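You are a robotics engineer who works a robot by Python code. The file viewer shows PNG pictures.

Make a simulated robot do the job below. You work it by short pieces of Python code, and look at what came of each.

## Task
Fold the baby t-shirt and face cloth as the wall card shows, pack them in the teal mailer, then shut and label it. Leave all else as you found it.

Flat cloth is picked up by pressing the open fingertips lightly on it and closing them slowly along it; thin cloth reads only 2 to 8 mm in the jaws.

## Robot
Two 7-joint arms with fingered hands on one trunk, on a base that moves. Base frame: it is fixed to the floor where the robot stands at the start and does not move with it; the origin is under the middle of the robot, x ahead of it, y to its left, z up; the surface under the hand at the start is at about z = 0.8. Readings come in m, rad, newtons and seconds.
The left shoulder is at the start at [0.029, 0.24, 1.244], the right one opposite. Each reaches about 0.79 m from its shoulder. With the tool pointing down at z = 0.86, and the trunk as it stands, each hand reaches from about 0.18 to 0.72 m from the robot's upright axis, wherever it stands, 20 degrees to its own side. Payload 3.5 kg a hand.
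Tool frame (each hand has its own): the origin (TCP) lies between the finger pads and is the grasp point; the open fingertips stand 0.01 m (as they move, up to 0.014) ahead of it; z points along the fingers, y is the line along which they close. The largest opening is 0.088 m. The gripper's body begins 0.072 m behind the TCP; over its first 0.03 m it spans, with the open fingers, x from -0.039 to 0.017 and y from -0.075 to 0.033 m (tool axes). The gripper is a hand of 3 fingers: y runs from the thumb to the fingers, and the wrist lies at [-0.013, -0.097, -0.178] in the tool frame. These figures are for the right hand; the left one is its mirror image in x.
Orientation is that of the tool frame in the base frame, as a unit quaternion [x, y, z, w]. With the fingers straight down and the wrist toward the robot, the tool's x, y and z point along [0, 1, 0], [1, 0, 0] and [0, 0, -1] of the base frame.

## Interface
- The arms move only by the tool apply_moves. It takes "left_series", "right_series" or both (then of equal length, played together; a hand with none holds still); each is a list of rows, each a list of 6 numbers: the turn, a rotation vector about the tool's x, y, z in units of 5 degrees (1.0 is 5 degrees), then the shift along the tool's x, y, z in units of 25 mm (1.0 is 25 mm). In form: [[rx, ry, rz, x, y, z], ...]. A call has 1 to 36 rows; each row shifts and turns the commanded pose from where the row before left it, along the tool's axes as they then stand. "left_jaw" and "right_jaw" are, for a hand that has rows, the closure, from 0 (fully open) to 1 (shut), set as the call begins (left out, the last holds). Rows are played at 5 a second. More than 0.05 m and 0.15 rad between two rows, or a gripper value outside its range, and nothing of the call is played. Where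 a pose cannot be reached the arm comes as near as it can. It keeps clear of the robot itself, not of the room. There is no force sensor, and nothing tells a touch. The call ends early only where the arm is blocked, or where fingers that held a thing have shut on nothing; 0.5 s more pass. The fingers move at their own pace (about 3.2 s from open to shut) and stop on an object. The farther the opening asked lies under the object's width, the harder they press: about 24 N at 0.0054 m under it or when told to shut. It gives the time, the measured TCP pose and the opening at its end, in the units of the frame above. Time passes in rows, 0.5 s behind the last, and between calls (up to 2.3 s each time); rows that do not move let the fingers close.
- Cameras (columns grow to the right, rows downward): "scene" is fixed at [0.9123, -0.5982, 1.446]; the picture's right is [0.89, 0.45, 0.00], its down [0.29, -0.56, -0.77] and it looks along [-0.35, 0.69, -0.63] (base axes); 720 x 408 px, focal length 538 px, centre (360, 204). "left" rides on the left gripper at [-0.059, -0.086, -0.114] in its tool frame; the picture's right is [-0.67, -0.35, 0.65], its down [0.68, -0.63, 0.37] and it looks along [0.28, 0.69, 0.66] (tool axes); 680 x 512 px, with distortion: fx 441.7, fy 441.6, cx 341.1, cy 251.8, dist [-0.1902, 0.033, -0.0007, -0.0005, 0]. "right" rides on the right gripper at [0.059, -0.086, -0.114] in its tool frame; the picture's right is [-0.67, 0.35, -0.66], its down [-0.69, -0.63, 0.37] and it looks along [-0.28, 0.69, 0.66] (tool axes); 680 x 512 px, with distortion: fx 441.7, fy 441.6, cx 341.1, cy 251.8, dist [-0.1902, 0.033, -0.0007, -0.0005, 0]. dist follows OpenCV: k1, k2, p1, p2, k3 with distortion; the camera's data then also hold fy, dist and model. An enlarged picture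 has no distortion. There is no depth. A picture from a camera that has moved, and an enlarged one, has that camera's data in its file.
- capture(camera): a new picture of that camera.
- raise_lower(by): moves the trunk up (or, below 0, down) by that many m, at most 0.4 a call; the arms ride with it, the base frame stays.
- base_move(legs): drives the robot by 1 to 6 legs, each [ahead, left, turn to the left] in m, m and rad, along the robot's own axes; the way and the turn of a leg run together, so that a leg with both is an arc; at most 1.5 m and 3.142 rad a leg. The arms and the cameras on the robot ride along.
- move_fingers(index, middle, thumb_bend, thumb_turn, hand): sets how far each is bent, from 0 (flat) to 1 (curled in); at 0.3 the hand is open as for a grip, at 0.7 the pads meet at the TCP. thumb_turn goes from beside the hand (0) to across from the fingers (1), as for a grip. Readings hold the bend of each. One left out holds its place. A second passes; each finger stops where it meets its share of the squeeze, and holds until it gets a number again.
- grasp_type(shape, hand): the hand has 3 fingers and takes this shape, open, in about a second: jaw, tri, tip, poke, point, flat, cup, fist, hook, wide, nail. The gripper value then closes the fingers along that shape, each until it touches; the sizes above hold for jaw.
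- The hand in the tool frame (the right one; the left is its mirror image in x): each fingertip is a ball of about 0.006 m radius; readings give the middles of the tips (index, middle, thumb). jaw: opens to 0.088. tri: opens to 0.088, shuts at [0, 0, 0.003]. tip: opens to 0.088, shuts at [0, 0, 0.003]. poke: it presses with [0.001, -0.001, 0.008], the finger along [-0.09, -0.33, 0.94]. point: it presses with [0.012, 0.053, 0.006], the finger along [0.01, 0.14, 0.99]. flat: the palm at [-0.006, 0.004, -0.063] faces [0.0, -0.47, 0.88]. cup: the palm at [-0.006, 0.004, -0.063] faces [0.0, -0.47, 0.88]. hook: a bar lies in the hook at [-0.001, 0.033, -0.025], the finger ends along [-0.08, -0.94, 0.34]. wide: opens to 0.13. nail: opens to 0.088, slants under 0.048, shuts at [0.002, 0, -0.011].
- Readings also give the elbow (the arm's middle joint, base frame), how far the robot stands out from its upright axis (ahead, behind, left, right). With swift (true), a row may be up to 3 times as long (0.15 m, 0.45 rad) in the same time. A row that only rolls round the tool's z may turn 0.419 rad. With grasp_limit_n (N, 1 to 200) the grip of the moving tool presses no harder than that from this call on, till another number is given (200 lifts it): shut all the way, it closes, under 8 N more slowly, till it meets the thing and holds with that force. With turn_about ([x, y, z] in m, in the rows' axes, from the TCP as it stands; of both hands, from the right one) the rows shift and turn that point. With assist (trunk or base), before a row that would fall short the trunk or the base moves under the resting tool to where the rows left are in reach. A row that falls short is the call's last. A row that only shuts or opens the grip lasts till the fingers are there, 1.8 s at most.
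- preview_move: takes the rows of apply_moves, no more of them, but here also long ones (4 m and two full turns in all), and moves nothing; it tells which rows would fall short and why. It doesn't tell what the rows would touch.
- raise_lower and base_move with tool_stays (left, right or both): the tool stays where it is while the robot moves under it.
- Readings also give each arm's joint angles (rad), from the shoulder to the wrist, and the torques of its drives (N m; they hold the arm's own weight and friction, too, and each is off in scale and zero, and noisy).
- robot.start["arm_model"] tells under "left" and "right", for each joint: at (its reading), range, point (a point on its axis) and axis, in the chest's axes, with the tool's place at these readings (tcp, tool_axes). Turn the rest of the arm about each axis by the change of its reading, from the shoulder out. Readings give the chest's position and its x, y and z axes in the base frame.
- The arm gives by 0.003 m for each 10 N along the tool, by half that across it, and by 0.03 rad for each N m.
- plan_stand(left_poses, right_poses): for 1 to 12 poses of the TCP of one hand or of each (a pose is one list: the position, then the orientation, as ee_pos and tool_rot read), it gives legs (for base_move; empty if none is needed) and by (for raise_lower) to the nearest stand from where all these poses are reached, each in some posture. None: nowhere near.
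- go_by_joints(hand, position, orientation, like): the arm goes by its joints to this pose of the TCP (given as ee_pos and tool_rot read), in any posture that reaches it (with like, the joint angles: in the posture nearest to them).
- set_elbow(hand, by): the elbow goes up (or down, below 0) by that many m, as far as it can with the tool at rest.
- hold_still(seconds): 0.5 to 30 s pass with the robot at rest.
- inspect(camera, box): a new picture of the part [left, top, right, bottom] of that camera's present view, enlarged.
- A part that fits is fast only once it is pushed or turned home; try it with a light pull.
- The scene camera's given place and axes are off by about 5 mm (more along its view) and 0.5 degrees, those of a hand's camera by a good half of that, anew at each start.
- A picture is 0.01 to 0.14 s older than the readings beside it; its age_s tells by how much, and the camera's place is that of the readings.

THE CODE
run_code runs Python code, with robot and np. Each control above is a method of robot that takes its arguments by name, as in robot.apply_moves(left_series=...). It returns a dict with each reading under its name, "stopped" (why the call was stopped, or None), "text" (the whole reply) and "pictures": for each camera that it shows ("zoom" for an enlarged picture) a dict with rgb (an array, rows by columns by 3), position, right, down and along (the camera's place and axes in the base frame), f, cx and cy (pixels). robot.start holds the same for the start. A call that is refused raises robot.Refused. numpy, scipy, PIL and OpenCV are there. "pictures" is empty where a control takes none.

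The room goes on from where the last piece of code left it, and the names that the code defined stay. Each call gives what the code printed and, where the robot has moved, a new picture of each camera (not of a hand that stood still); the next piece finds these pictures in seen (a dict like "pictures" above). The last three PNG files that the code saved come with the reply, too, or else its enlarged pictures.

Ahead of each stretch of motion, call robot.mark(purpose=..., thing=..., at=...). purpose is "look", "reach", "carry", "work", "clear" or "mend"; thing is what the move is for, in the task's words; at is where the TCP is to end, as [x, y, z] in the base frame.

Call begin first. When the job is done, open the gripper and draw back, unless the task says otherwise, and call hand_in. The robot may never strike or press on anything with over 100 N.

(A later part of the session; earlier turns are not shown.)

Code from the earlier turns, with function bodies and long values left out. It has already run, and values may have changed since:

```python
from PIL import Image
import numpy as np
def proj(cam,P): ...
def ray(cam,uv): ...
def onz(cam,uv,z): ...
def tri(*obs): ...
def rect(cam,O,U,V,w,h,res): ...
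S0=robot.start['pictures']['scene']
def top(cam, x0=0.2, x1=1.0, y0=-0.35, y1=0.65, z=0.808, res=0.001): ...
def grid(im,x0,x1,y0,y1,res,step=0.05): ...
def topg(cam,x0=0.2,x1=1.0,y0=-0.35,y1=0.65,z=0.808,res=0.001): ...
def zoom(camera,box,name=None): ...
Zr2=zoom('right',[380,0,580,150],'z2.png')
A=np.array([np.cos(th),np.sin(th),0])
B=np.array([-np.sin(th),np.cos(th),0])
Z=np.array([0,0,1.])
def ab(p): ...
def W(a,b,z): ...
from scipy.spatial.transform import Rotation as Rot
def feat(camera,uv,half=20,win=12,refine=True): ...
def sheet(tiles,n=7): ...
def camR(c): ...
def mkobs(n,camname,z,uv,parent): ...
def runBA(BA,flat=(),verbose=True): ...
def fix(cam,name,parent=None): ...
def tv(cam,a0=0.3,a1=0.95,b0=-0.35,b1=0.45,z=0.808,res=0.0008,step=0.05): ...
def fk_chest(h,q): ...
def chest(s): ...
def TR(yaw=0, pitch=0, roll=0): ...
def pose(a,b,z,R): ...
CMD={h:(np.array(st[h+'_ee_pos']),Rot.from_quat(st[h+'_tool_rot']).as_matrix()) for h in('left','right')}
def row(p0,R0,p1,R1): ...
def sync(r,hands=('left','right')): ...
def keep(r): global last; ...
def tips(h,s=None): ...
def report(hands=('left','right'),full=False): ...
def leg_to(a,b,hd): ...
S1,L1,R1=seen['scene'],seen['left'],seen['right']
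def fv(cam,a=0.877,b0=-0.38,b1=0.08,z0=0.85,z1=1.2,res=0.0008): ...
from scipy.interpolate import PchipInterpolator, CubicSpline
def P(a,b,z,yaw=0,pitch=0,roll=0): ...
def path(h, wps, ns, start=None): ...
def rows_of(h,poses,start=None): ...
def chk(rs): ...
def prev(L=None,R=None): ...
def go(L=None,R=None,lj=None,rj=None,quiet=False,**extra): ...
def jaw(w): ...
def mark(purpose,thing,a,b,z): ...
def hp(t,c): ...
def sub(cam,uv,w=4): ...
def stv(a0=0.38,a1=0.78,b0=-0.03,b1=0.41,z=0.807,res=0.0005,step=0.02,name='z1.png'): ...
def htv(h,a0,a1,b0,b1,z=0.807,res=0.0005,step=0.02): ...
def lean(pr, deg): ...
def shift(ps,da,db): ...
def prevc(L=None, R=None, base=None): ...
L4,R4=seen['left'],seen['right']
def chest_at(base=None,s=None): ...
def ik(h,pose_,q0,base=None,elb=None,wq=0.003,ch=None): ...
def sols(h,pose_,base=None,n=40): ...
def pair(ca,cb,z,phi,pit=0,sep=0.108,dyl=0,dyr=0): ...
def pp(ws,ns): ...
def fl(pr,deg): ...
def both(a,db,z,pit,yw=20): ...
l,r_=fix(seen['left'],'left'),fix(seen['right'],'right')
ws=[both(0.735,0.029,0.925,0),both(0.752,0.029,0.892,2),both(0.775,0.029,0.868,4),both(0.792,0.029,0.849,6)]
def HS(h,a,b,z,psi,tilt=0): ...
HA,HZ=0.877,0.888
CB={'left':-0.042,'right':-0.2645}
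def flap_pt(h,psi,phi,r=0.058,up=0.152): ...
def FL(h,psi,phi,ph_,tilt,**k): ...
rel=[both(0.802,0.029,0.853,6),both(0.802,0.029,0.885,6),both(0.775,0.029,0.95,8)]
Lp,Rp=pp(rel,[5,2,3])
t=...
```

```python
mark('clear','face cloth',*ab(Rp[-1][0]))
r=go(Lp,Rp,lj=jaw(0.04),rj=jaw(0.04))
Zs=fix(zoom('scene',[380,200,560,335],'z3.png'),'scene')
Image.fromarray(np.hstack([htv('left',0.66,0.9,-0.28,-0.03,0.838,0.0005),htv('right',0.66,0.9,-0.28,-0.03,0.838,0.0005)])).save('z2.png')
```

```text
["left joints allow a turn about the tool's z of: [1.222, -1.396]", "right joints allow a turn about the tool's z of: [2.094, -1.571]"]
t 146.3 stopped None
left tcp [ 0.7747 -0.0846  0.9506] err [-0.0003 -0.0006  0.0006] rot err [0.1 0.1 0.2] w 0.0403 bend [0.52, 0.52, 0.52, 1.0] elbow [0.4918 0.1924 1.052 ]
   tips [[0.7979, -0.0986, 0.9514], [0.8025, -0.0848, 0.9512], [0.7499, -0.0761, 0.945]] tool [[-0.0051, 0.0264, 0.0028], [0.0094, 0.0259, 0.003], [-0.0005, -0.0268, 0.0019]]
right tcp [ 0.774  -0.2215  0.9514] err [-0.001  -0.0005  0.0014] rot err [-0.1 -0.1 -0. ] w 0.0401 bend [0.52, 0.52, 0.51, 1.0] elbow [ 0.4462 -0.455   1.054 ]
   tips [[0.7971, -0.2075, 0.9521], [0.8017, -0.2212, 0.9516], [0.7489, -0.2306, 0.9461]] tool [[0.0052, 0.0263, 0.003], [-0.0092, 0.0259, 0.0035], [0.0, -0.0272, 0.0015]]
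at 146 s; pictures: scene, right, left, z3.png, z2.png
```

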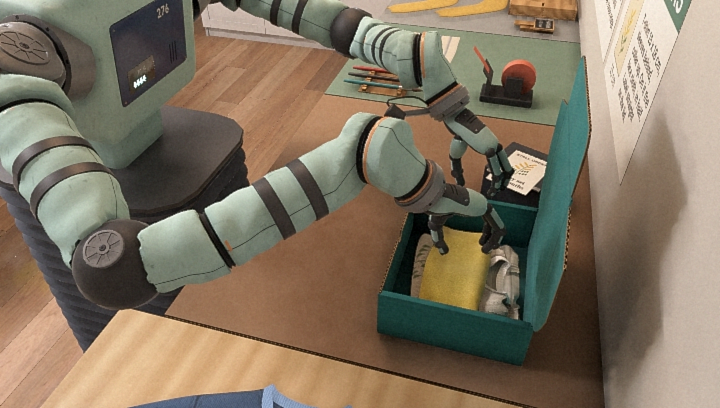

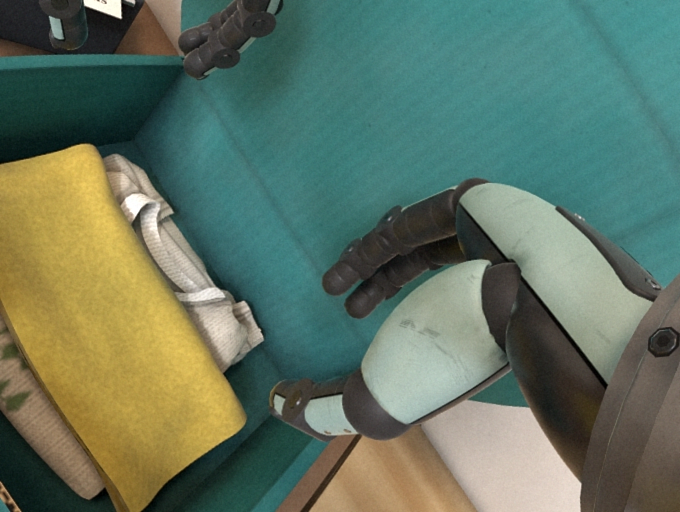

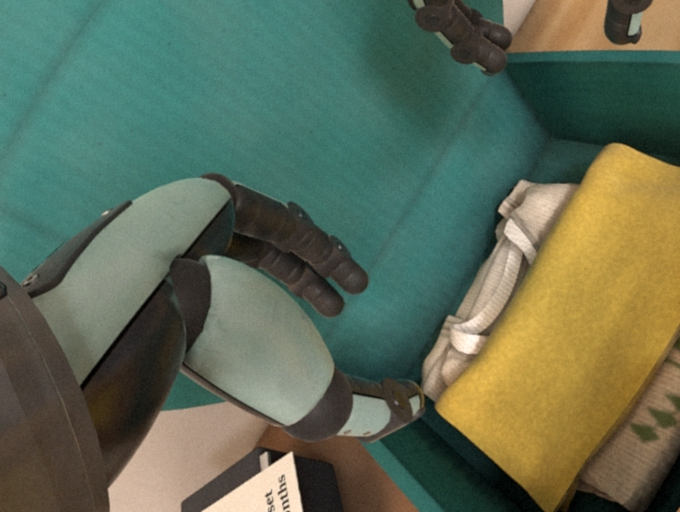

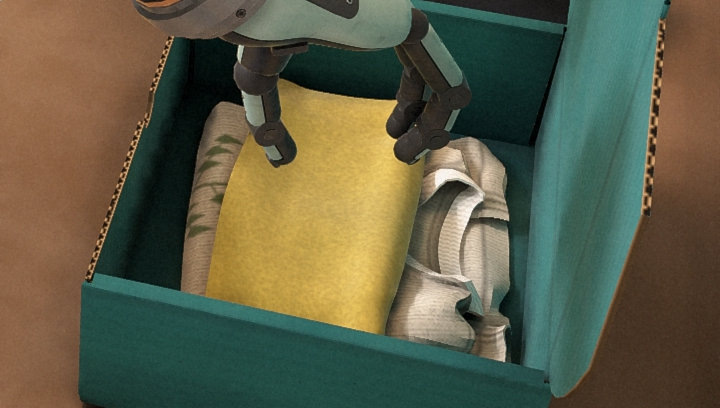

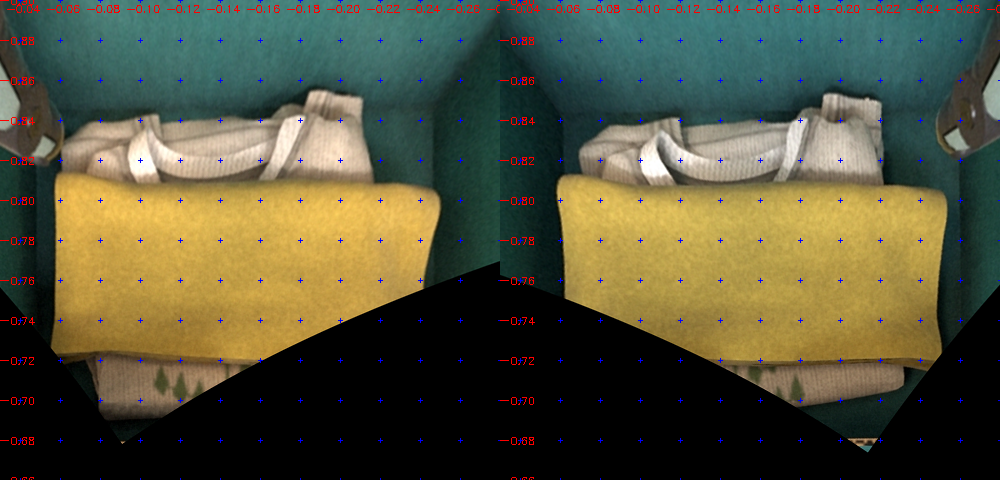

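```python
def mid(R0,R1,f): return Rot.from_rotvec(f*Rot.from_matrix(R1@R0.T).as_rotvec()).as_matrix()@R0
PL={}
for h,s in(('left',1),('right',-1)):
    bb=lambda d:CB[h]+s*d
    E=HS(h,0.877,bb(0.104),1.04,22,18);R0=CMD[h][1]
    PL[h]=path(h,[(W(0.78,bb(0.055),1.015),mid(R0,E[1],0.45)),(W(0.835,bb(0.112),1.04),mid(R0,E[1],0.88)),E],[7,7,4])
    print(chk(rows_of(h,PL[h])))
t=prevc(PL['left'],PL['right'])
if 'every row' in t:
    mark('reach','teal mailer',*ab(PL['right'][-1][0]))
    r=go(PL['left'],PL['right']);report(full=True)
```

```text
(0.02, 0.104)
(0.02, 0.104)
None every row is in reach
["left joints allow a turn about the tool's z of: [0.175, -1.396]", "right joints allow a turn about the tool's z of: [1.047, -0.524]"]
t 150.4 stopped None
left tcp [0.8772 0.0622 1.042 ] err [0.0002 0.0002 0.002 ] rot err [-0.  -0.   0.2] w 0.0403 bend [0.52, 0.52, 0.52, 1.0] elbow [0.4552 0.2642 1.002 ]
   tips [[0.9033, 0.0681, 1.0461], [0.9013, 0.0719, 1.0322], [0.8531, 0.0503, 1.0418]] tool [[-0.0051, 0.0264, 0.0028], [0.0094, 0.0259, 0.003], [-0.0005, -0.0268, 0.0019]]
right tcp [ 0.8759 -0.3688  1.0422] err [-0.0011 -0.0003  0.0022] rot err [-0.2  0.1 -0.2] w 0.0401 bend [0.52, 0.52, 0.51, 1.0] elbow [ 0.4345 -0.4631  1.039 ]
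   tips [[0.9019, -0.3745, 1.0463], [0.9001, -0.3781, 1.0325], [0.8513, -0.3572, 1.0416]] tool [[0.0052, 0.0263, 0.003], [-0.0092, 0.0259, 0.0035], [0.0, -0.0272, 0.0015]]
t 150.4 stopped None
left tcp [0.8772 0.0622 1.042 ] err [0.0002 0.0002 0.002 ] rot err [-0.  -0.   0.2] w 0.0403 bend [0.52, 0.52, 0.52, 1.0] elbow [0.4552 0.2642 1.002 ]
   tips [[0.9033, 0.0681, 1.0461], [0.9013, 0.0719, 1.0322], [0.8531, 0.0503, 1.0418]] tool [[-0.0051, 0.0264, 0.0028], [0.0094, 0.0259, 0.003], [-0.0005, -0.0268, 0.0019]]
   q [1.035, 0.504, -0.257, 1.201, 1.14, -0.754, 1.316] tau [14.42, 3.95, 3.58, 3.75, 0.0, 0.43, 0.07]
right tcp [ 0.8759 -0.3688  1.0422] err [-0.0011 -0.0003  0.0022] rot err [-0.2  0.1 -0.2] w 0.0401 bend [0.52, 0.52, 0.51, 1.0] elbow [ 0.4345 -0.4631  1.039 ]
   tips [[0.9019, -0.3745, 1.0463], [0.9001, -0.3781, 1.0325], [0.8513, -0.3572, 1.0416]] tool [[0.0052, 0.0263, 0.003], [-0.0092, 0.0259, 0.0035], [0.0, -0.0272, 0.0015]]
   q [1.023, 0.785, -0.197, 0.927, 1.857, -0.846, 0.735] tau [13.57, 8.91, 3.05, 3.52, 0.29, 0.49, 0.08]
base [ 0.1294 -0.0635  0.    ] 10.3705360918679 chest [ 0.1508 -0.0624  1.143 ] [[0.9727, 0.1775, -0.1497], [-0.1794, 0.9838, 0.0005], [0.1474, 0.0264, 0.9887]] [0.79, 0.26, 0.4, 0.49] [-0.221, 0.234]
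at 150 s; pictures: scene, right, left
```

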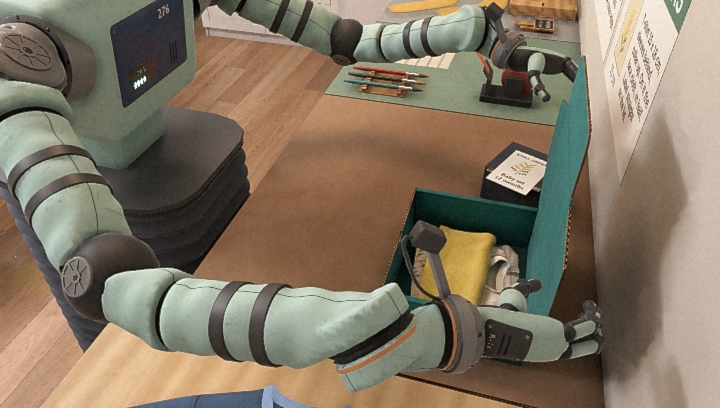

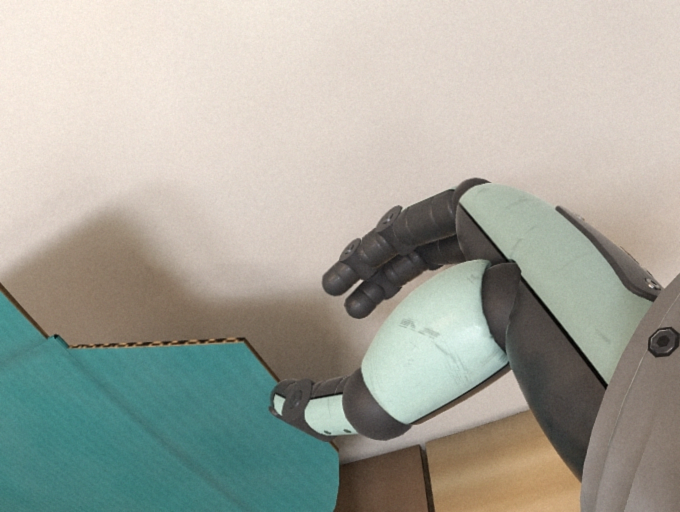

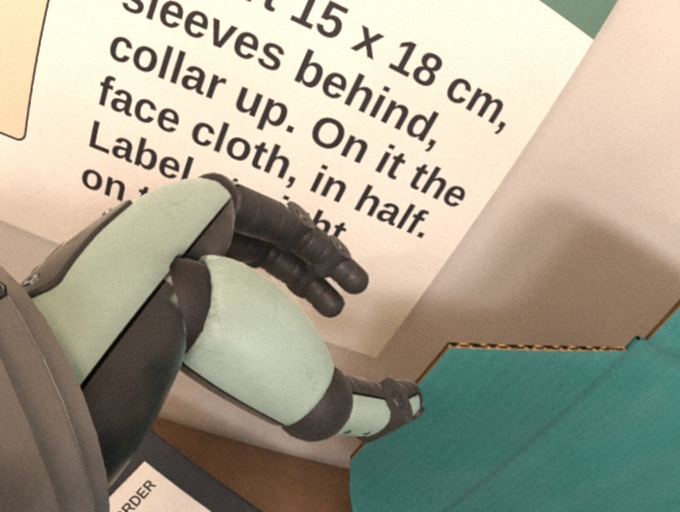

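```python
l,r_=fix(seen['left'],'left'),fix(seen['right'],'right')
R1f=fix(R1,'right');R0f=fix(R0,'right');L4f=fix(L4,'left')
for n,obs in [('L flap corner',((l,(449,344)),(R1f,(505,81)))),('L lid corner',((l,(638,337)),(R1f,(582,124)))),
              ('R flap corner',((r_,(244,339)),(R0f,(546,79)))),('R lid corner',((r_,(57,335)),(fix(Zr2,'right'),(500,88))))]:
    p,e=tri(*obs);print(n,ab(p),e)
```

```text
Traceback (most recent call last):
  File "code80", line 3, in <module>
    R1f=fix(R1,'right');R0f=fix(R0,'right');L4f=fix(L4,'left')
                            ~~~^^^^^^^^^^^^
  File "code9", line 59, in fix
    k=CAL[name];R=camR(parent if parent is not None else cam);c=dict(cam)
                  ~~~~^^^^^^^^^^^^^^^^^^^^^^^^^^^^^^^^^^^^^^^
  File "code9", line 9, in camR
    def camR(c): return np.array([c['right'],c['down'],c['along']],float).T
                                  ~^^^^^^^^^
IndexError: only integers, slices (`:`), ellipsis (`...`), numpy.newaxis (`None`) and integer or boolean arrays are valid indices
at 150 s; pictures: none, as the robot has not moved
```

```python
R0=robot.start['pictures']['right'];R0f=fix(R0,'right');R1f=fix(R1,'right')
for n,obs in [('L flap corner',((l,(449,344)),(R1f,(505,81)))),('L lid corner',((l,(638,337)),(R1f,(582,124)))),
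              ('R flap corner',((r_,(244,339)),(R0f,(546,79)))),('R lid corner',((r_,(57,335)),(fix(Zr2,'right'),(500,88))))]:
    p,e=tri(*obs);print(n,ab(p),e)
```

```text
L flap corner [0.8766 0.0313 1.0517] [0.0001, 0.0001]
L lid corner [ 0.8756 -0.0411  1.0867] [0.0009, 0.0009]
R flap corner [ 0.8767 -0.338   1.0529] [0.0008, 0.0008]
R lid corner [ 0.8763 -0.2646  1.0854] [0.0009, 0.0009]
at 150 s; pictures: none, as the robot has not moved
```

```python
def FL(h,psi,phi,ph_,tilt,r=0.058,up=0.150):
    p,R=HS(h,*flap_pt(h,psi,phi,r,up),ph_,tilt)
    return (p+R[:,1]*0.002-R[:,2]*0.003,R)
Lp=path('left',[FL('left',0,0,20,18)],[5]);Rp=path('right',[FL('right',0,0,20,18)],[5])
mark('reach','teal mailer',*ab(Rp[-1][0]))
r=go(Lp,Rp,lj=jaw(0.022),rj=jaw(0.022),quiet=True)
r=go([Lp[-1]]*7,[Rp[-1]]*7,lj=1,rj=1,grasp_limit_n=5);report(full=True)
zoom('scene',[480,30,640,340],'z3.png')
```

```text
["left joints allow a turn about the tool's z of: [0.175, -1.222]", "right joints allow a turn about the tool's z of: [1.047, -0.698]"]
["left joints allow a turn about the tool's z of: [0.175, -1.222]", "right joints allow a turn about the tool's z of: [1.047, -0.698]"]
t 154.3 stopped None
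left tcp [0.8782 0.0193 1.0401] err [ 0.0003 -0.0001  0.0012] rot err [-0.2  0.2  0.1] w 0.0 bend [0.7, 0.7, 0.69, 1.0] elbow [0.464  0.2402 1.004 ]
   tips [[0.8834, 0.0167, 1.0433], [0.8839, 0.0199, 1.0302], [0.8714, 0.0149, 1.0395]] tool [[-0.0043, 0.004, 0.003], [0.009, 0.0055, 0.0044], [0.0, -0.0079, 0.0019]]
right tcp [ 0.8775 -0.326   1.0406] err [-0.0004 -0.0001  0.0017] rot err [-0. -0. -0.] w 0.0 bend [0.7, 0.68, 0.7, 1.0] elbow [ 0.4406 -0.452   1.035 ]
   tips [[0.8846, -0.324, 1.0446], [0.8855, -0.3282, 1.0294], [0.8733, -0.3209, 1.0397]] tool [[0.0051, 0.006, 0.0028], [-0.0104, 0.0083, 0.0041], [0.0002, -0.0056, 0.0034]]
t 154.3 stopped None
left tcp [0.8782 0.0193 1.0401] err [ 0.0003 -0.0001  0.0012] rot err [-0.2  0.2  0.1] w 0.0 bend [0.7, 0.7, 0.69, 1.0] elbow [0.464  0.2402 1.004 ]
   tips [[0.8834, 0.0167, 1.0433], [0.8839, 0.0199, 1.0302], [0.8714, 0.0149, 1.0395]] tool [[-0.0043, 0.004, 0.003], [0.009, 0.0055, 0.0044], [0.0, -0.0079, 0.0019]]
   q [1.077, 0.433, -0.286, 1.161, 1.082, -0.738, 1.337] tau [14.88, 4.25, 3.54, 3.38, -0.03, 0.4, 0.05]
right tcp [ 0.8775 -0.326   1.0406] err [-0.0004 -0.0001  0.0017] rot err [-0. -0. -0.] w 0.0 bend [0.7, 0.68, 0.7, 1.0] elbow [ 0.4406 -0.452   1.035 ]
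   tips [[0.8846, -0.324, 1.0446], [0.8855, -0.3282, 1.0294], [0.8733, -0.3209, 1.0397]] tool [[0.0051, 0.006, 0.0028], [-0.0104, 0.0083, 0.0041], [0.0002, -0.0056, 0.0034]]
   q [1.035, 0.745, -0.246, 0.979, 1.796, -0.812, 0.799] tau [13.62, 8.51, 4.09, 2.89, 0.16, 0.39, 0.09]
base [ 0.1294 -0.0635  0.    ] 10.3705360918679 chest [ 0.1506 -0.0623  1.143 ] [[0.9727, 0.1775, -0.1495], [-0.1794, 0.9838, 0.0005], [0.1472, 0.0263, 0.9888]] [0.78, 0.26, 0.37, 0.46] [-0.221, 0.234]
at 154 s; pictures: scene, right, left, z3.png
```

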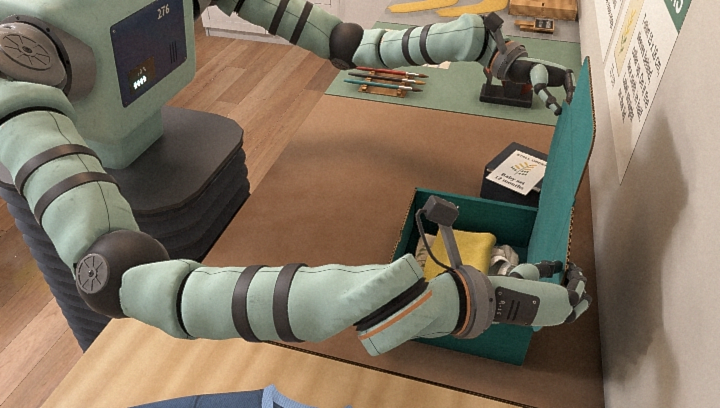

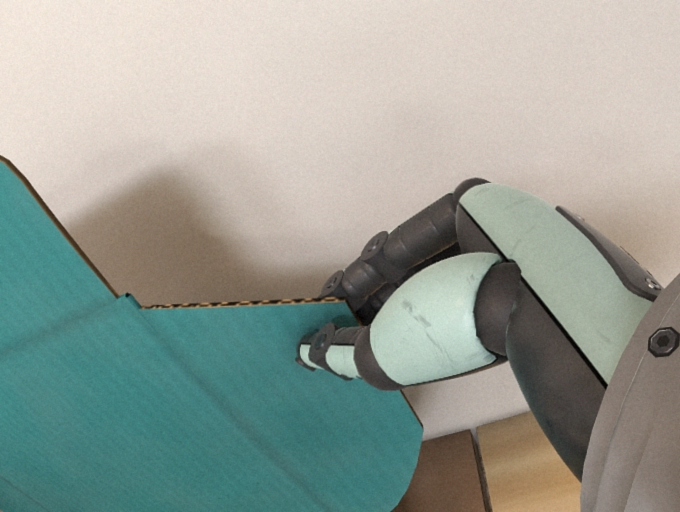

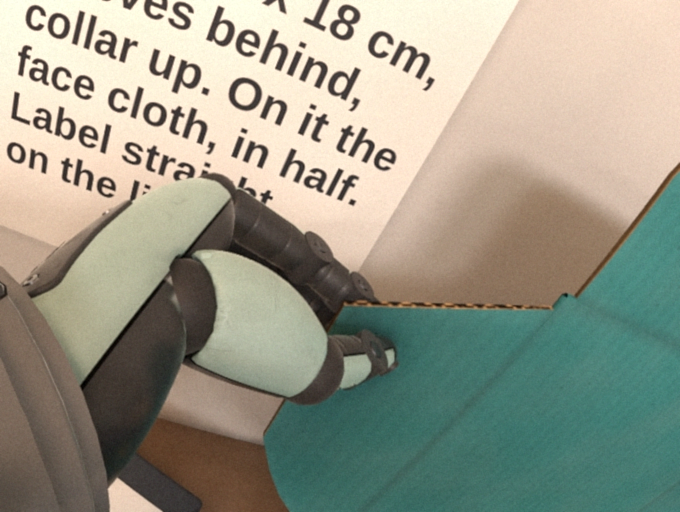

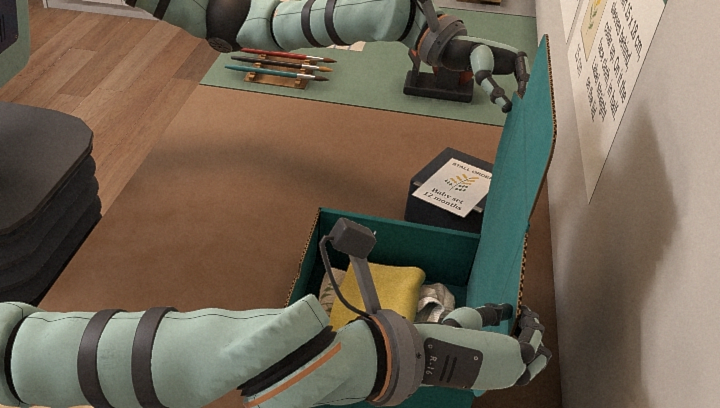

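```python
def flapseq(states,ns):
    # interpolate in crease angles
    T=np.r_[0,np.cumsum(ns)];f=PchipInterpolator(T,np.array(states,float))
    S=[f(t) for t in range(1,T[-1]+1)]
    return [FL('left',*s) for s in S],[FL('right',*s) for s in S]
Lp,Rp=flapseq([(0,0,20,18),(55,0,54,16)],[8])
t=prevc(Lp,Rp)
if 'every row' in t:
    mark('work','teal mailer',*ab(Rp[-1][0]))
    r=go(Lp,Rp)
    zoom('scene',[400,30,640,360],'z3.png')
```

```text
None every row is in reach
["left joints allow a turn about the tool's z of: [1.571, -1.222]", "right joints allow a turn about the tool's z of: [2.443, -5.76]"]
t 156.4 stopped None
left tcp [ 0.8276 -0.0033  1.0406] err [-0.0007  0.0022  0.0018] rot err [-0.4 -0.2  0.2] w 0.0 bend [0.7, 0.7, 0.7, 1.0] elbow [0.4266 0.1749 0.941 ]
   tips [[0.8351, -0.0025, 1.0446], [0.8324, 0.0003, 1.0306], [0.8258, -0.0093, 1.0413]] tool [[-0.0054, 0.005, 0.0043], [0.0091, 0.0056, 0.0045], [-0.0013, -0.006, 0.0018]]
right tcp [ 0.8262 -0.303   1.0418] err [-0.0022 -0.0019  0.003 ] rot err [-0.3  0.4 -0.3] w 0.0 bend [0.7, 0.7, 0.7, 1.0] elbow [ 0.3911 -0.4175  0.94  ]
   tips [[0.833, -0.3055, 1.046], [0.8299, -0.3081, 1.0323], [0.8256, -0.2965, 1.041]] tool [[0.0051, 0.006, 0.0028], [-0.0092, 0.0062, 0.0026], [0.0002, -0.0056, 0.0034]]
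at 156 s; pictures: scene, right, left, z3.png
```

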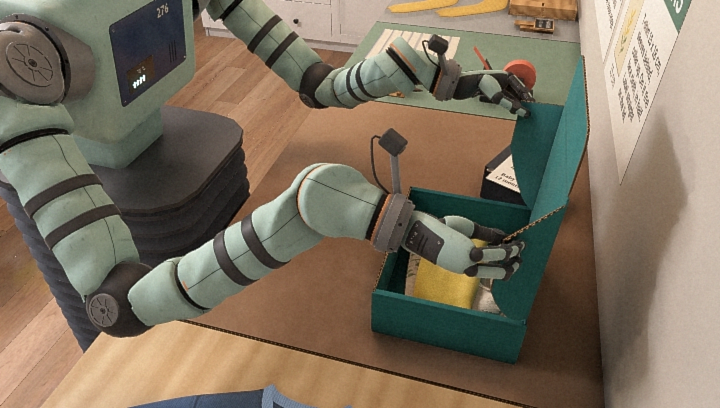

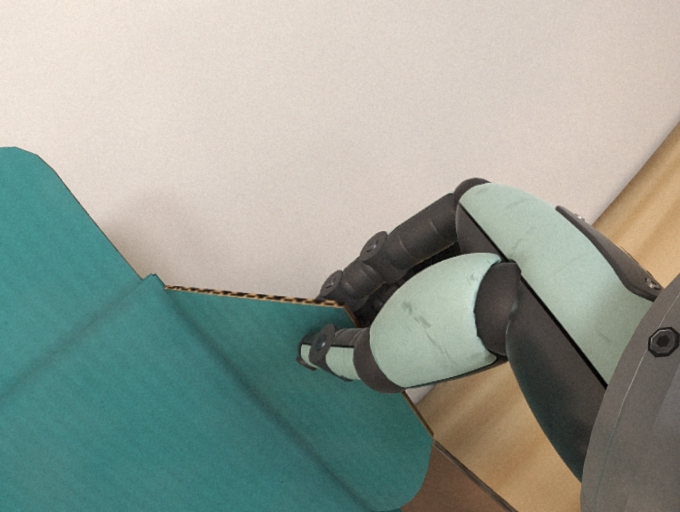

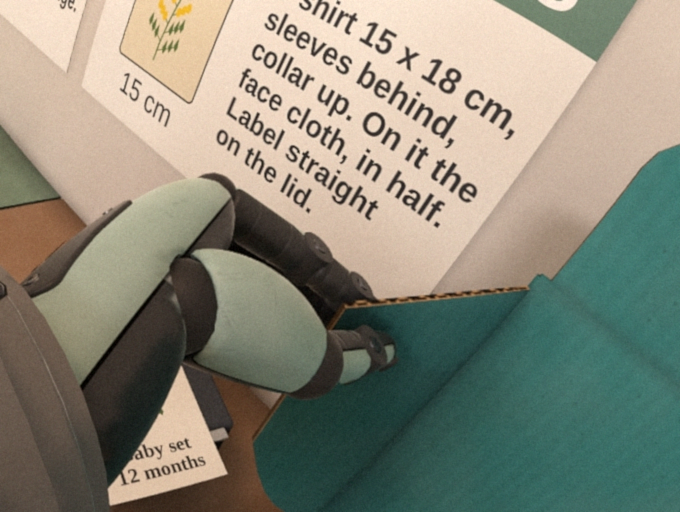

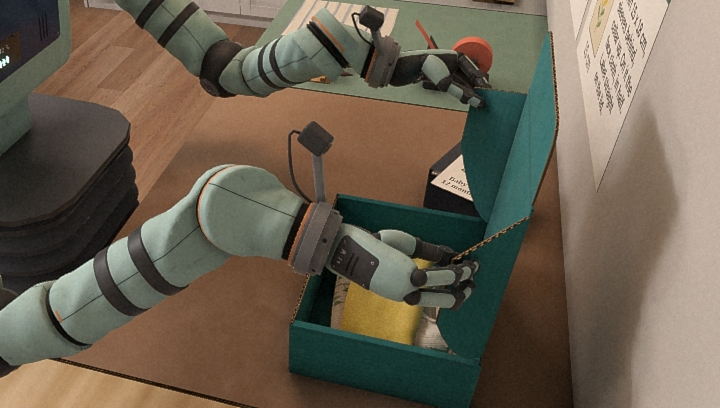

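```python
from PIL import Image
cs=robot.capture(camera='scene'); cl=robot.capture(camera='left'); cr=robot.capture(camera='right')
Image.fromarray(cs['pictures']['scene']['rgb']).resize((1440,816),Image.LANCZOS).save('s.png')
Image.fromarray(cl['pictures']['left']['rgb']).save('l.png')
Image.fromarray(cr['pictures']['right']['rgb']).save('r.png')
print(cs['text'])
```

```text
taken
at 156 s; pictures: s.png, l.png, r.png
```

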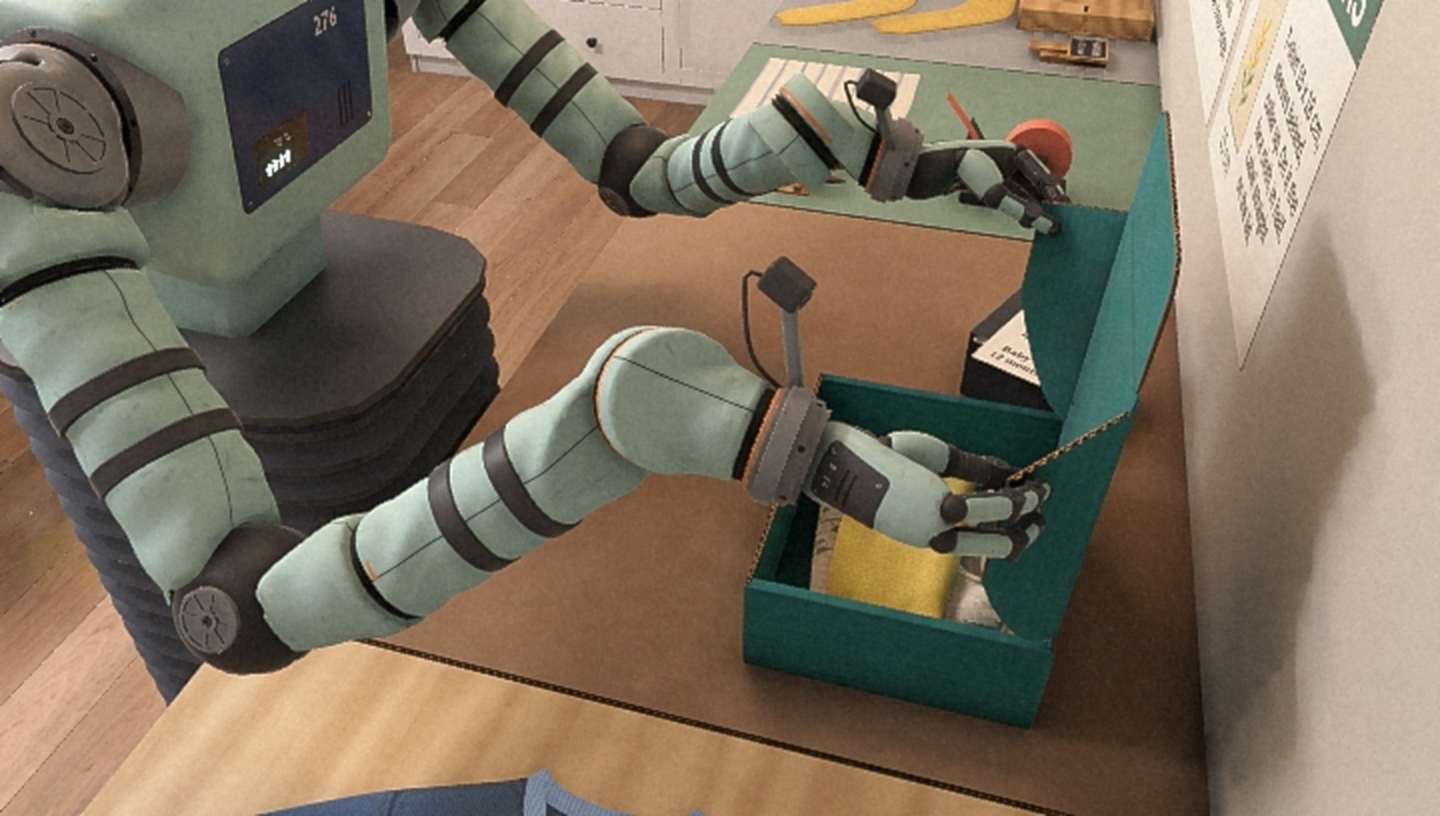

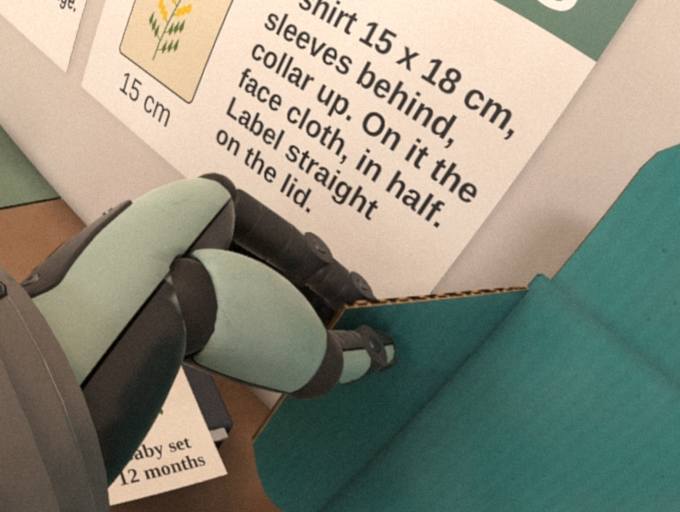

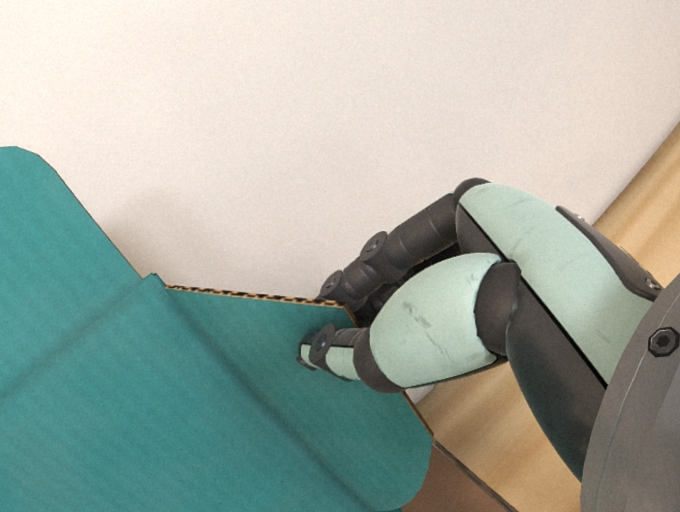

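```python
zb=fix(zoom('scene',[350,170,590,380],'z1.png'),'scene')
print(zb['rgb'].shape)
s0=fix(S0,'scene')
for nm,p in dict(FRt=(0.675,-0.274,0.888),FRb=(0.675,-0.274,0.8),BRt=(0.877,-0.274,0.888),BRb=(0.877,-0.274,0.8),FLt=(0.675,-0.034,0.888),BLt=(0.877,-0.034,0.888)).items():
    print(nm,proj(zb,W(*p)).round(0),proj(s0,W(*p)).round(1))
report(full=True)
```

```text
(408, 720, 3)
FRt [187. 236.] [380.9 291.4]
FRb [184. 314.] [379.4 331.6]
BRt [483. 302.] [533.4 325.5]
BRb [458. 380.] [520.4 365.5]
FLt [257.  35.] [417.1 188.2]
BLt [496.  78.] [540.1 210.1]
t 156.4 stopped None
left tcp [ 0.8276 -0.0033  1.0406] err [-0.0007  0.0022  0.0018] rot err [-0.4 -0.2  0.2] w 0.0 bend [0.7, 0.7, 0.7, 1.0] elbow [0.4266 0.1749 0.941 ]
   tips [[0.8351, -0.0025, 1.0446], [0.8324, 0.0003, 1.0306], [0.8258, -0.0093, 1.0413]] tool [[-0.0054, 0.005, 0.0043], [0.0091, 0.0056, 0.0045], [-0.0013, -0.006, 0.0018]]
   q [0.911, 0.162, -0.34, 1.571, -0.007, -1.269, 2.456] tau [13.36, -1.79, 0.62, 3.75, 0.47, 0.66, -0.05]
right tcp [ 0.8262 -0.303   1.0418] err [-0.0022 -0.0019  0.003 ] rot err [-0.3  0.4 -0.3] w 0.0 bend [0.7, 0.7, 0.7, 1.0] elbow [ 0.3911 -0.4175  0.94  ]
   tips [[0.833, -0.3055, 1.046], [0.8299, -0.3081, 1.0323], [0.8256, -0.2965, 1.041]] tool [[0.0051, 0.006, 0.0028], [-0.0092, 0.0062, 0.0026], [0.0002, -0.0056, 0.0034]]
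   q [0.737, 0.515, -0.126, 1.702, 0.356, -1.082, 2.199] tau [13.25, 3.05, 1.28, 4.04, 0.39, 0.84, -0.01]
base [ 0.1294 -0.0635  0.    ] 10.3705360918679 chest [ 0.1494 -0.0623  1.1438] [[0.973, 0.1775, -0.1478], [-0.1794, 0.9838, 0.0005], [0.1455, 0.0261, 0.989]] [0.71, 0.26, 0.31, 0.43] [-0.221, 0.234]
at 156 s; pictures: z1.png
```

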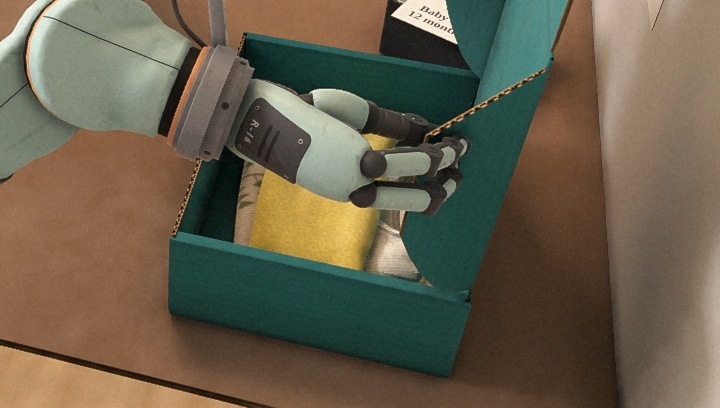

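```python
for nm,uv,z in [('FRt',(169.5,237),0.888),('FRb',(169.5,315),0.8),('BRt',(470,303),0.888),('BRb',(447,378),0.8),('FLt',(245,33),0.888)]:
    print(nm,ab(onz(zb,uv,z)))
def crop(img,box,s):
    return np.array(Image.fromarray(img).crop(box).resize(((box[2]-box[0])*s,(box[3]-box[1])*s),Image.BICUBIC))
bx=(355,170,555,380)
Image.fromarray(np.hstack([crop(S0['rgb'],bx,4),crop(cs['pictures']['scene']['rgb'],bx,4)])).save('z2.png')
```

```text
FRt [ 0.6636 -0.2786  0.888 ]
FRb [ 0.6649 -0.2781  0.8   ]
BRt [ 0.8687 -0.2773  0.888 ]
BRb [ 0.8695 -0.2747  0.8   ]
FLt [ 0.6641 -0.0337  0.888 ]
at 156 s; pictures: z2.png
```

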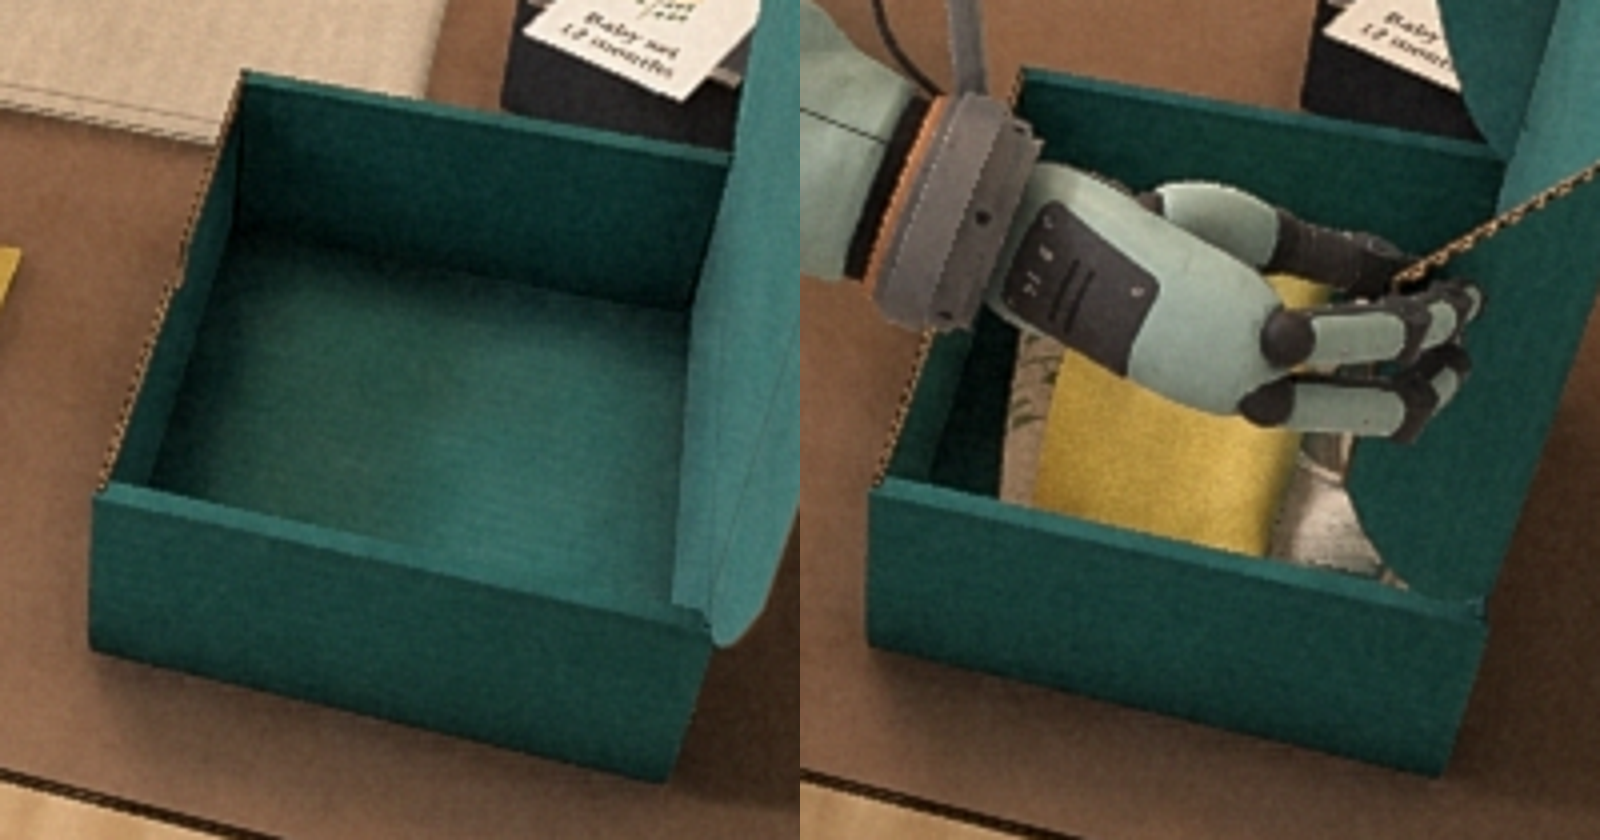

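```python
zs=fix(zoom('scene',[480,40,620,260],'z1.png'),'scene')
L1=fix(cl['pictures']['left'],'left');R2=fix(cr['pictures']['right'],'right');S2=fix(cs['pictures']['scene'],'scene')
print('R flap crease top',[ (ab(p),e) for p,e in [tri((R2,(165,287)),(S2,(565.5,206)))]])
print('R flap outer top',[ (ab(p),e) for p,e in [tri((R2,(348,304)),(S2,(504,239.5)))]])
print('L flap crease top',[ (ab(p),e) for p,e in [tri((L1,(529,288)),(S2,(563,105.5)))]])
print('L flap outer top',[ (ab(p),e) for p,e in [tri((L1,(345,306)),(S2,(523,102)))]])
```

```text
R flap crease top [(array([ 0.8724, -0.2637,  1.0778]), [0.0005, 0.0005])]
R flap outer top [(array([ 0.8149, -0.3109,  1.0545]), [0.0005, 0.0005])]
L flap crease top [(array([ 0.8681, -0.0414,  1.0795]), [0.0005, 0.0005])]
L flap outer top [(array([0.8166, 0.0056, 1.0525]), [0.0003, 0.0003])]
at 156 s; pictures: z1.png
```

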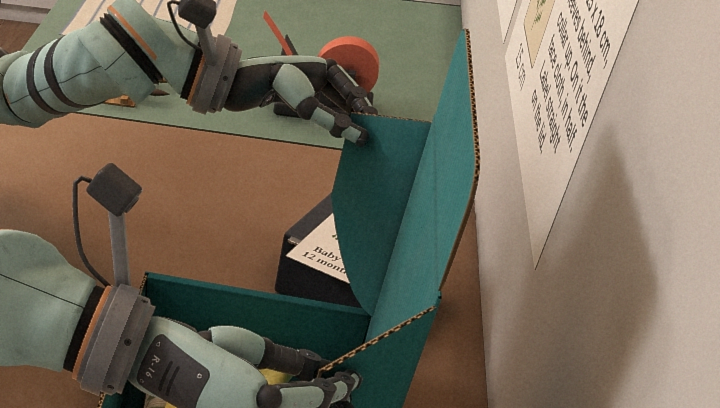

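```python
HA=0.870
def FL(h,psi,phi,ph_,tilt,r=0.055,up=0.151):
    p,R=HS(h,*flap_pt(h,psi,phi,r,up),ph_,tilt)
    return (p+R[:,1]*0.001-R[:,2]*0.003,R)
for h in ('left','right'): print(ab(FL(h,49,0,54,16)[0]),ab(CMD[h][0]))
Lp,Rp=flapseq([(49,0,54,16),(75,0,64,16),(100,1,70,16)],[4,4])
t=prev(Lp,Rp)
if 'every row' in t:
    mark('work','teal mailer side flaps',*ab(Lp[-1][0]))
    go(Lp,Rp)
```

```text
[ 0.8267 -0.0034  1.0398] [ 0.8283 -0.0054  1.0388]
[ 0.8267 -0.3031  1.0398] [ 0.8283 -0.3011  1.0388]
{'left_series': (8, (0.006, 0.051)), 'right_series': (8, (0.006, 0.051))} every row is in reach
left fingertips at the last pose, as now bent (base frame): [[0.813, 0.101, 1.043], [0.809, 0.102, 1.03], [0.808, 0.091, 1.04]]
right fingertips at the last pose, as now bent (base frame): [[0.85, -0.109, 1.044], [0.846, -0.111, 1.031], [0.843, -0.101, 1.039]]
["left joints allow a turn about the tool's z of: [4.189, -0.524]", "right joints allow a turn about the tool's z of: [1.222, -4.189]"]
t 158.5 stopped None
left tcp [ 0.81   -0.0471  1.0405] err [-0.0008  0.0025  0.0016] rot err [-0.9 -0.2  0.2] w 0.0012 bend [0.69, 0.7, 0.68, 1.0] elbow [0.4278 0.1035 0.955 ]
   tips [[0.817, -0.0434, 1.0448], [0.812, -0.0427, 1.0305], [0.8089, -0.0556, 1.0413]] tool [[-0.0056, 0.0058, 0.004], [0.0095, 0.0047, 0.0032], [-0.0013, -0.0084, 0.0015]]
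right tcp [ 0.8089 -0.2596  1.0415] err [-0.0019 -0.0027  0.0026] rot err [-0.8  0.4  0.1] w 0.0 bend [0.68, 0.69, 0.7, 1.0] elbow [ 0.3977 -0.3312  0.915 ]
   tips [[0.8162, -0.2648, 1.0465], [0.8127, -0.2661, 1.0315], [0.8097, -0.2532, 1.0417]] tool [[0.0062, 0.0073, 0.0036], [-0.0093, 0.0074, 0.0041], [0.001, -0.0058, 0.0027]]
at 158 s; pictures: scene, right, left
```

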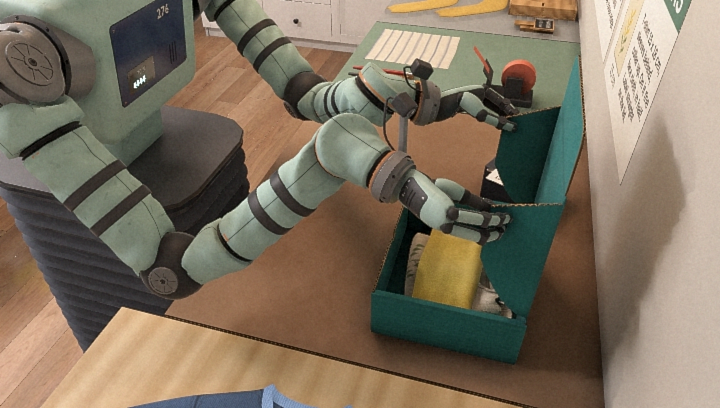

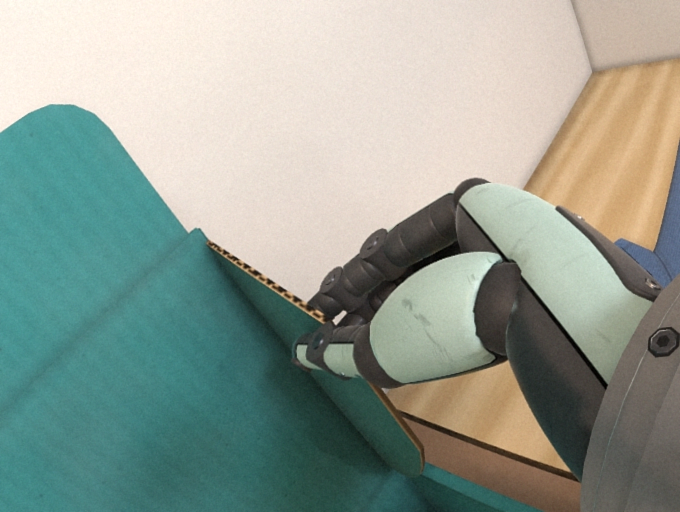

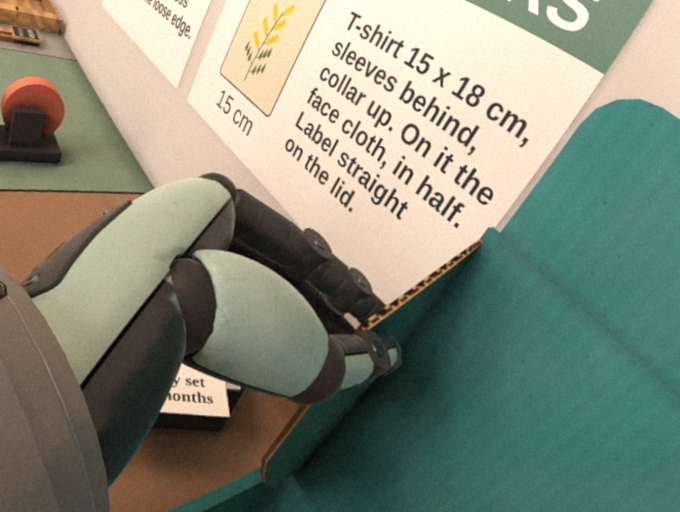

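```python
zs=fix(zoom('scene',[440,80,620,380],'z1.png'),'scene')
L1=fix(seen['left'],'left');R2=fix(seen['right'],'right');S2=fix(seen['scene'],'scene')
print('R flap crease top',[ (ab(p),e) for p,e in [tri((R2,(208,241)),(S2,(562.5,204.5)))]])
print('R flap outer top',[ (ab(p),e) for p,e in [tri((R2,(331,320)),(S2,(494,205)))]])
print('L flap crease top',[ (ab(p),e) for p,e in [tri((L1,(481,243)),(S2,(560,106)))]])
print('L flap outer top',[ (ab(p),e) for p,e in [tri((L1,(361,327)),(S2,(508,118)))]])
zb=fix(zoom('scene',[350,170,590,380],'z2.png'),'scene')
```

```text
R flap crease top [(array([ 0.8692, -0.2632,  1.0784]), [0.0002, 0.0002])]
R flap outer top [(array([ 0.7983, -0.2561,  1.054 ]), [0.0016, 0.0016])]
L flap crease top [(array([ 0.8642, -0.044 ,  1.079 ]), [0.0008, 0.0008])]
L flap outer top [(array([ 0.7984, -0.0498,  1.0518]), [0.0015, 0.0015])]
at 158 s; pictures: z1.png, z2.png
```

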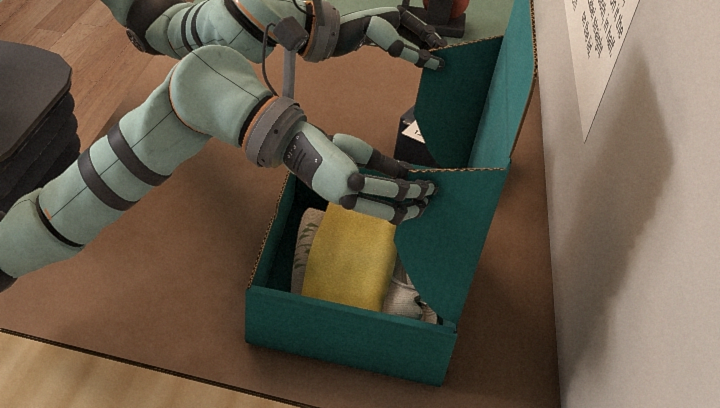

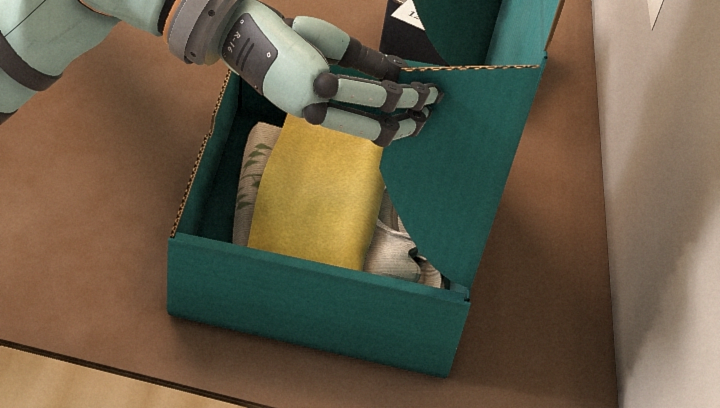

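```python
def onplane(cam,uv,p0,n):
    o,d=ray(cam,uv);return o+d*((p0-o)@n)/(d@n)
zc=fix(zoom('scene',[470,220,550,335],'z1.png'),'scene')
c0=W(0.8692,-0.2635,1.0);dirf=W(0.7983,-0.2561,1.0)-c0;dirf/=np.linalg.norm(dirf);n=np.cross(dirf,Z)
for uv in [(461,287),(440,272),(420,250),(400,217),(386,187),(380,165),(384,145)]:
    p=onplane(zb,uv,c0,n);r=(p-c0)@dirf;up=p[2]-0.888
    print(uv,'r %.3f up %.3f enters at phi %.0f'%(r,up,np.degrees(np.arctan2(up,r))), [round(up*np.cos(np.radians(f))-r*np.sin(np.radians(f)),3) for f in (45,50,55,60)])
```

```text
(461, 287) r 0.007 up -0.003 enters at phi -24 [np.float64(-0.007), np.float64(-0.007), np.float64(-0.007), np.float64(-0.007)]
(440, 272) r 0.022 up 0.005 enters at phi 14 [np.float64(-0.012), np.float64(-0.013), np.float64(-0.015), np.float64(-0.016)]
(420, 250) r 0.038 up 0.021 enters at phi 28 [np.float64(-0.012), np.float64(-0.016), np.float64(-0.019), np.float64(-0.023)]
(400, 217) r 0.055 up 0.046 enters at phi 40 [np.float64(-0.007), np.float64(-0.013), np.float64(-0.019), np.float64(-0.025)]
(386, 187) r 0.068 up 0.069 enters at phi 45 [np.float64(0.001), np.float64(-0.008), np.float64(-0.016), np.float64(-0.025)]
(380, 165) r 0.074 up 0.086 enters at phi 49 [np.float64(0.008), np.float64(-0.002), np.float64(-0.011), np.float64(-0.021)]
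(384, 145) r 0.074 up 0.104 enters at phi 54 [np.float64(0.021), np.float64(0.01), np.float64(-0.001), np.float64(-0.013)]
at 158 s; pictures: z1.png
```

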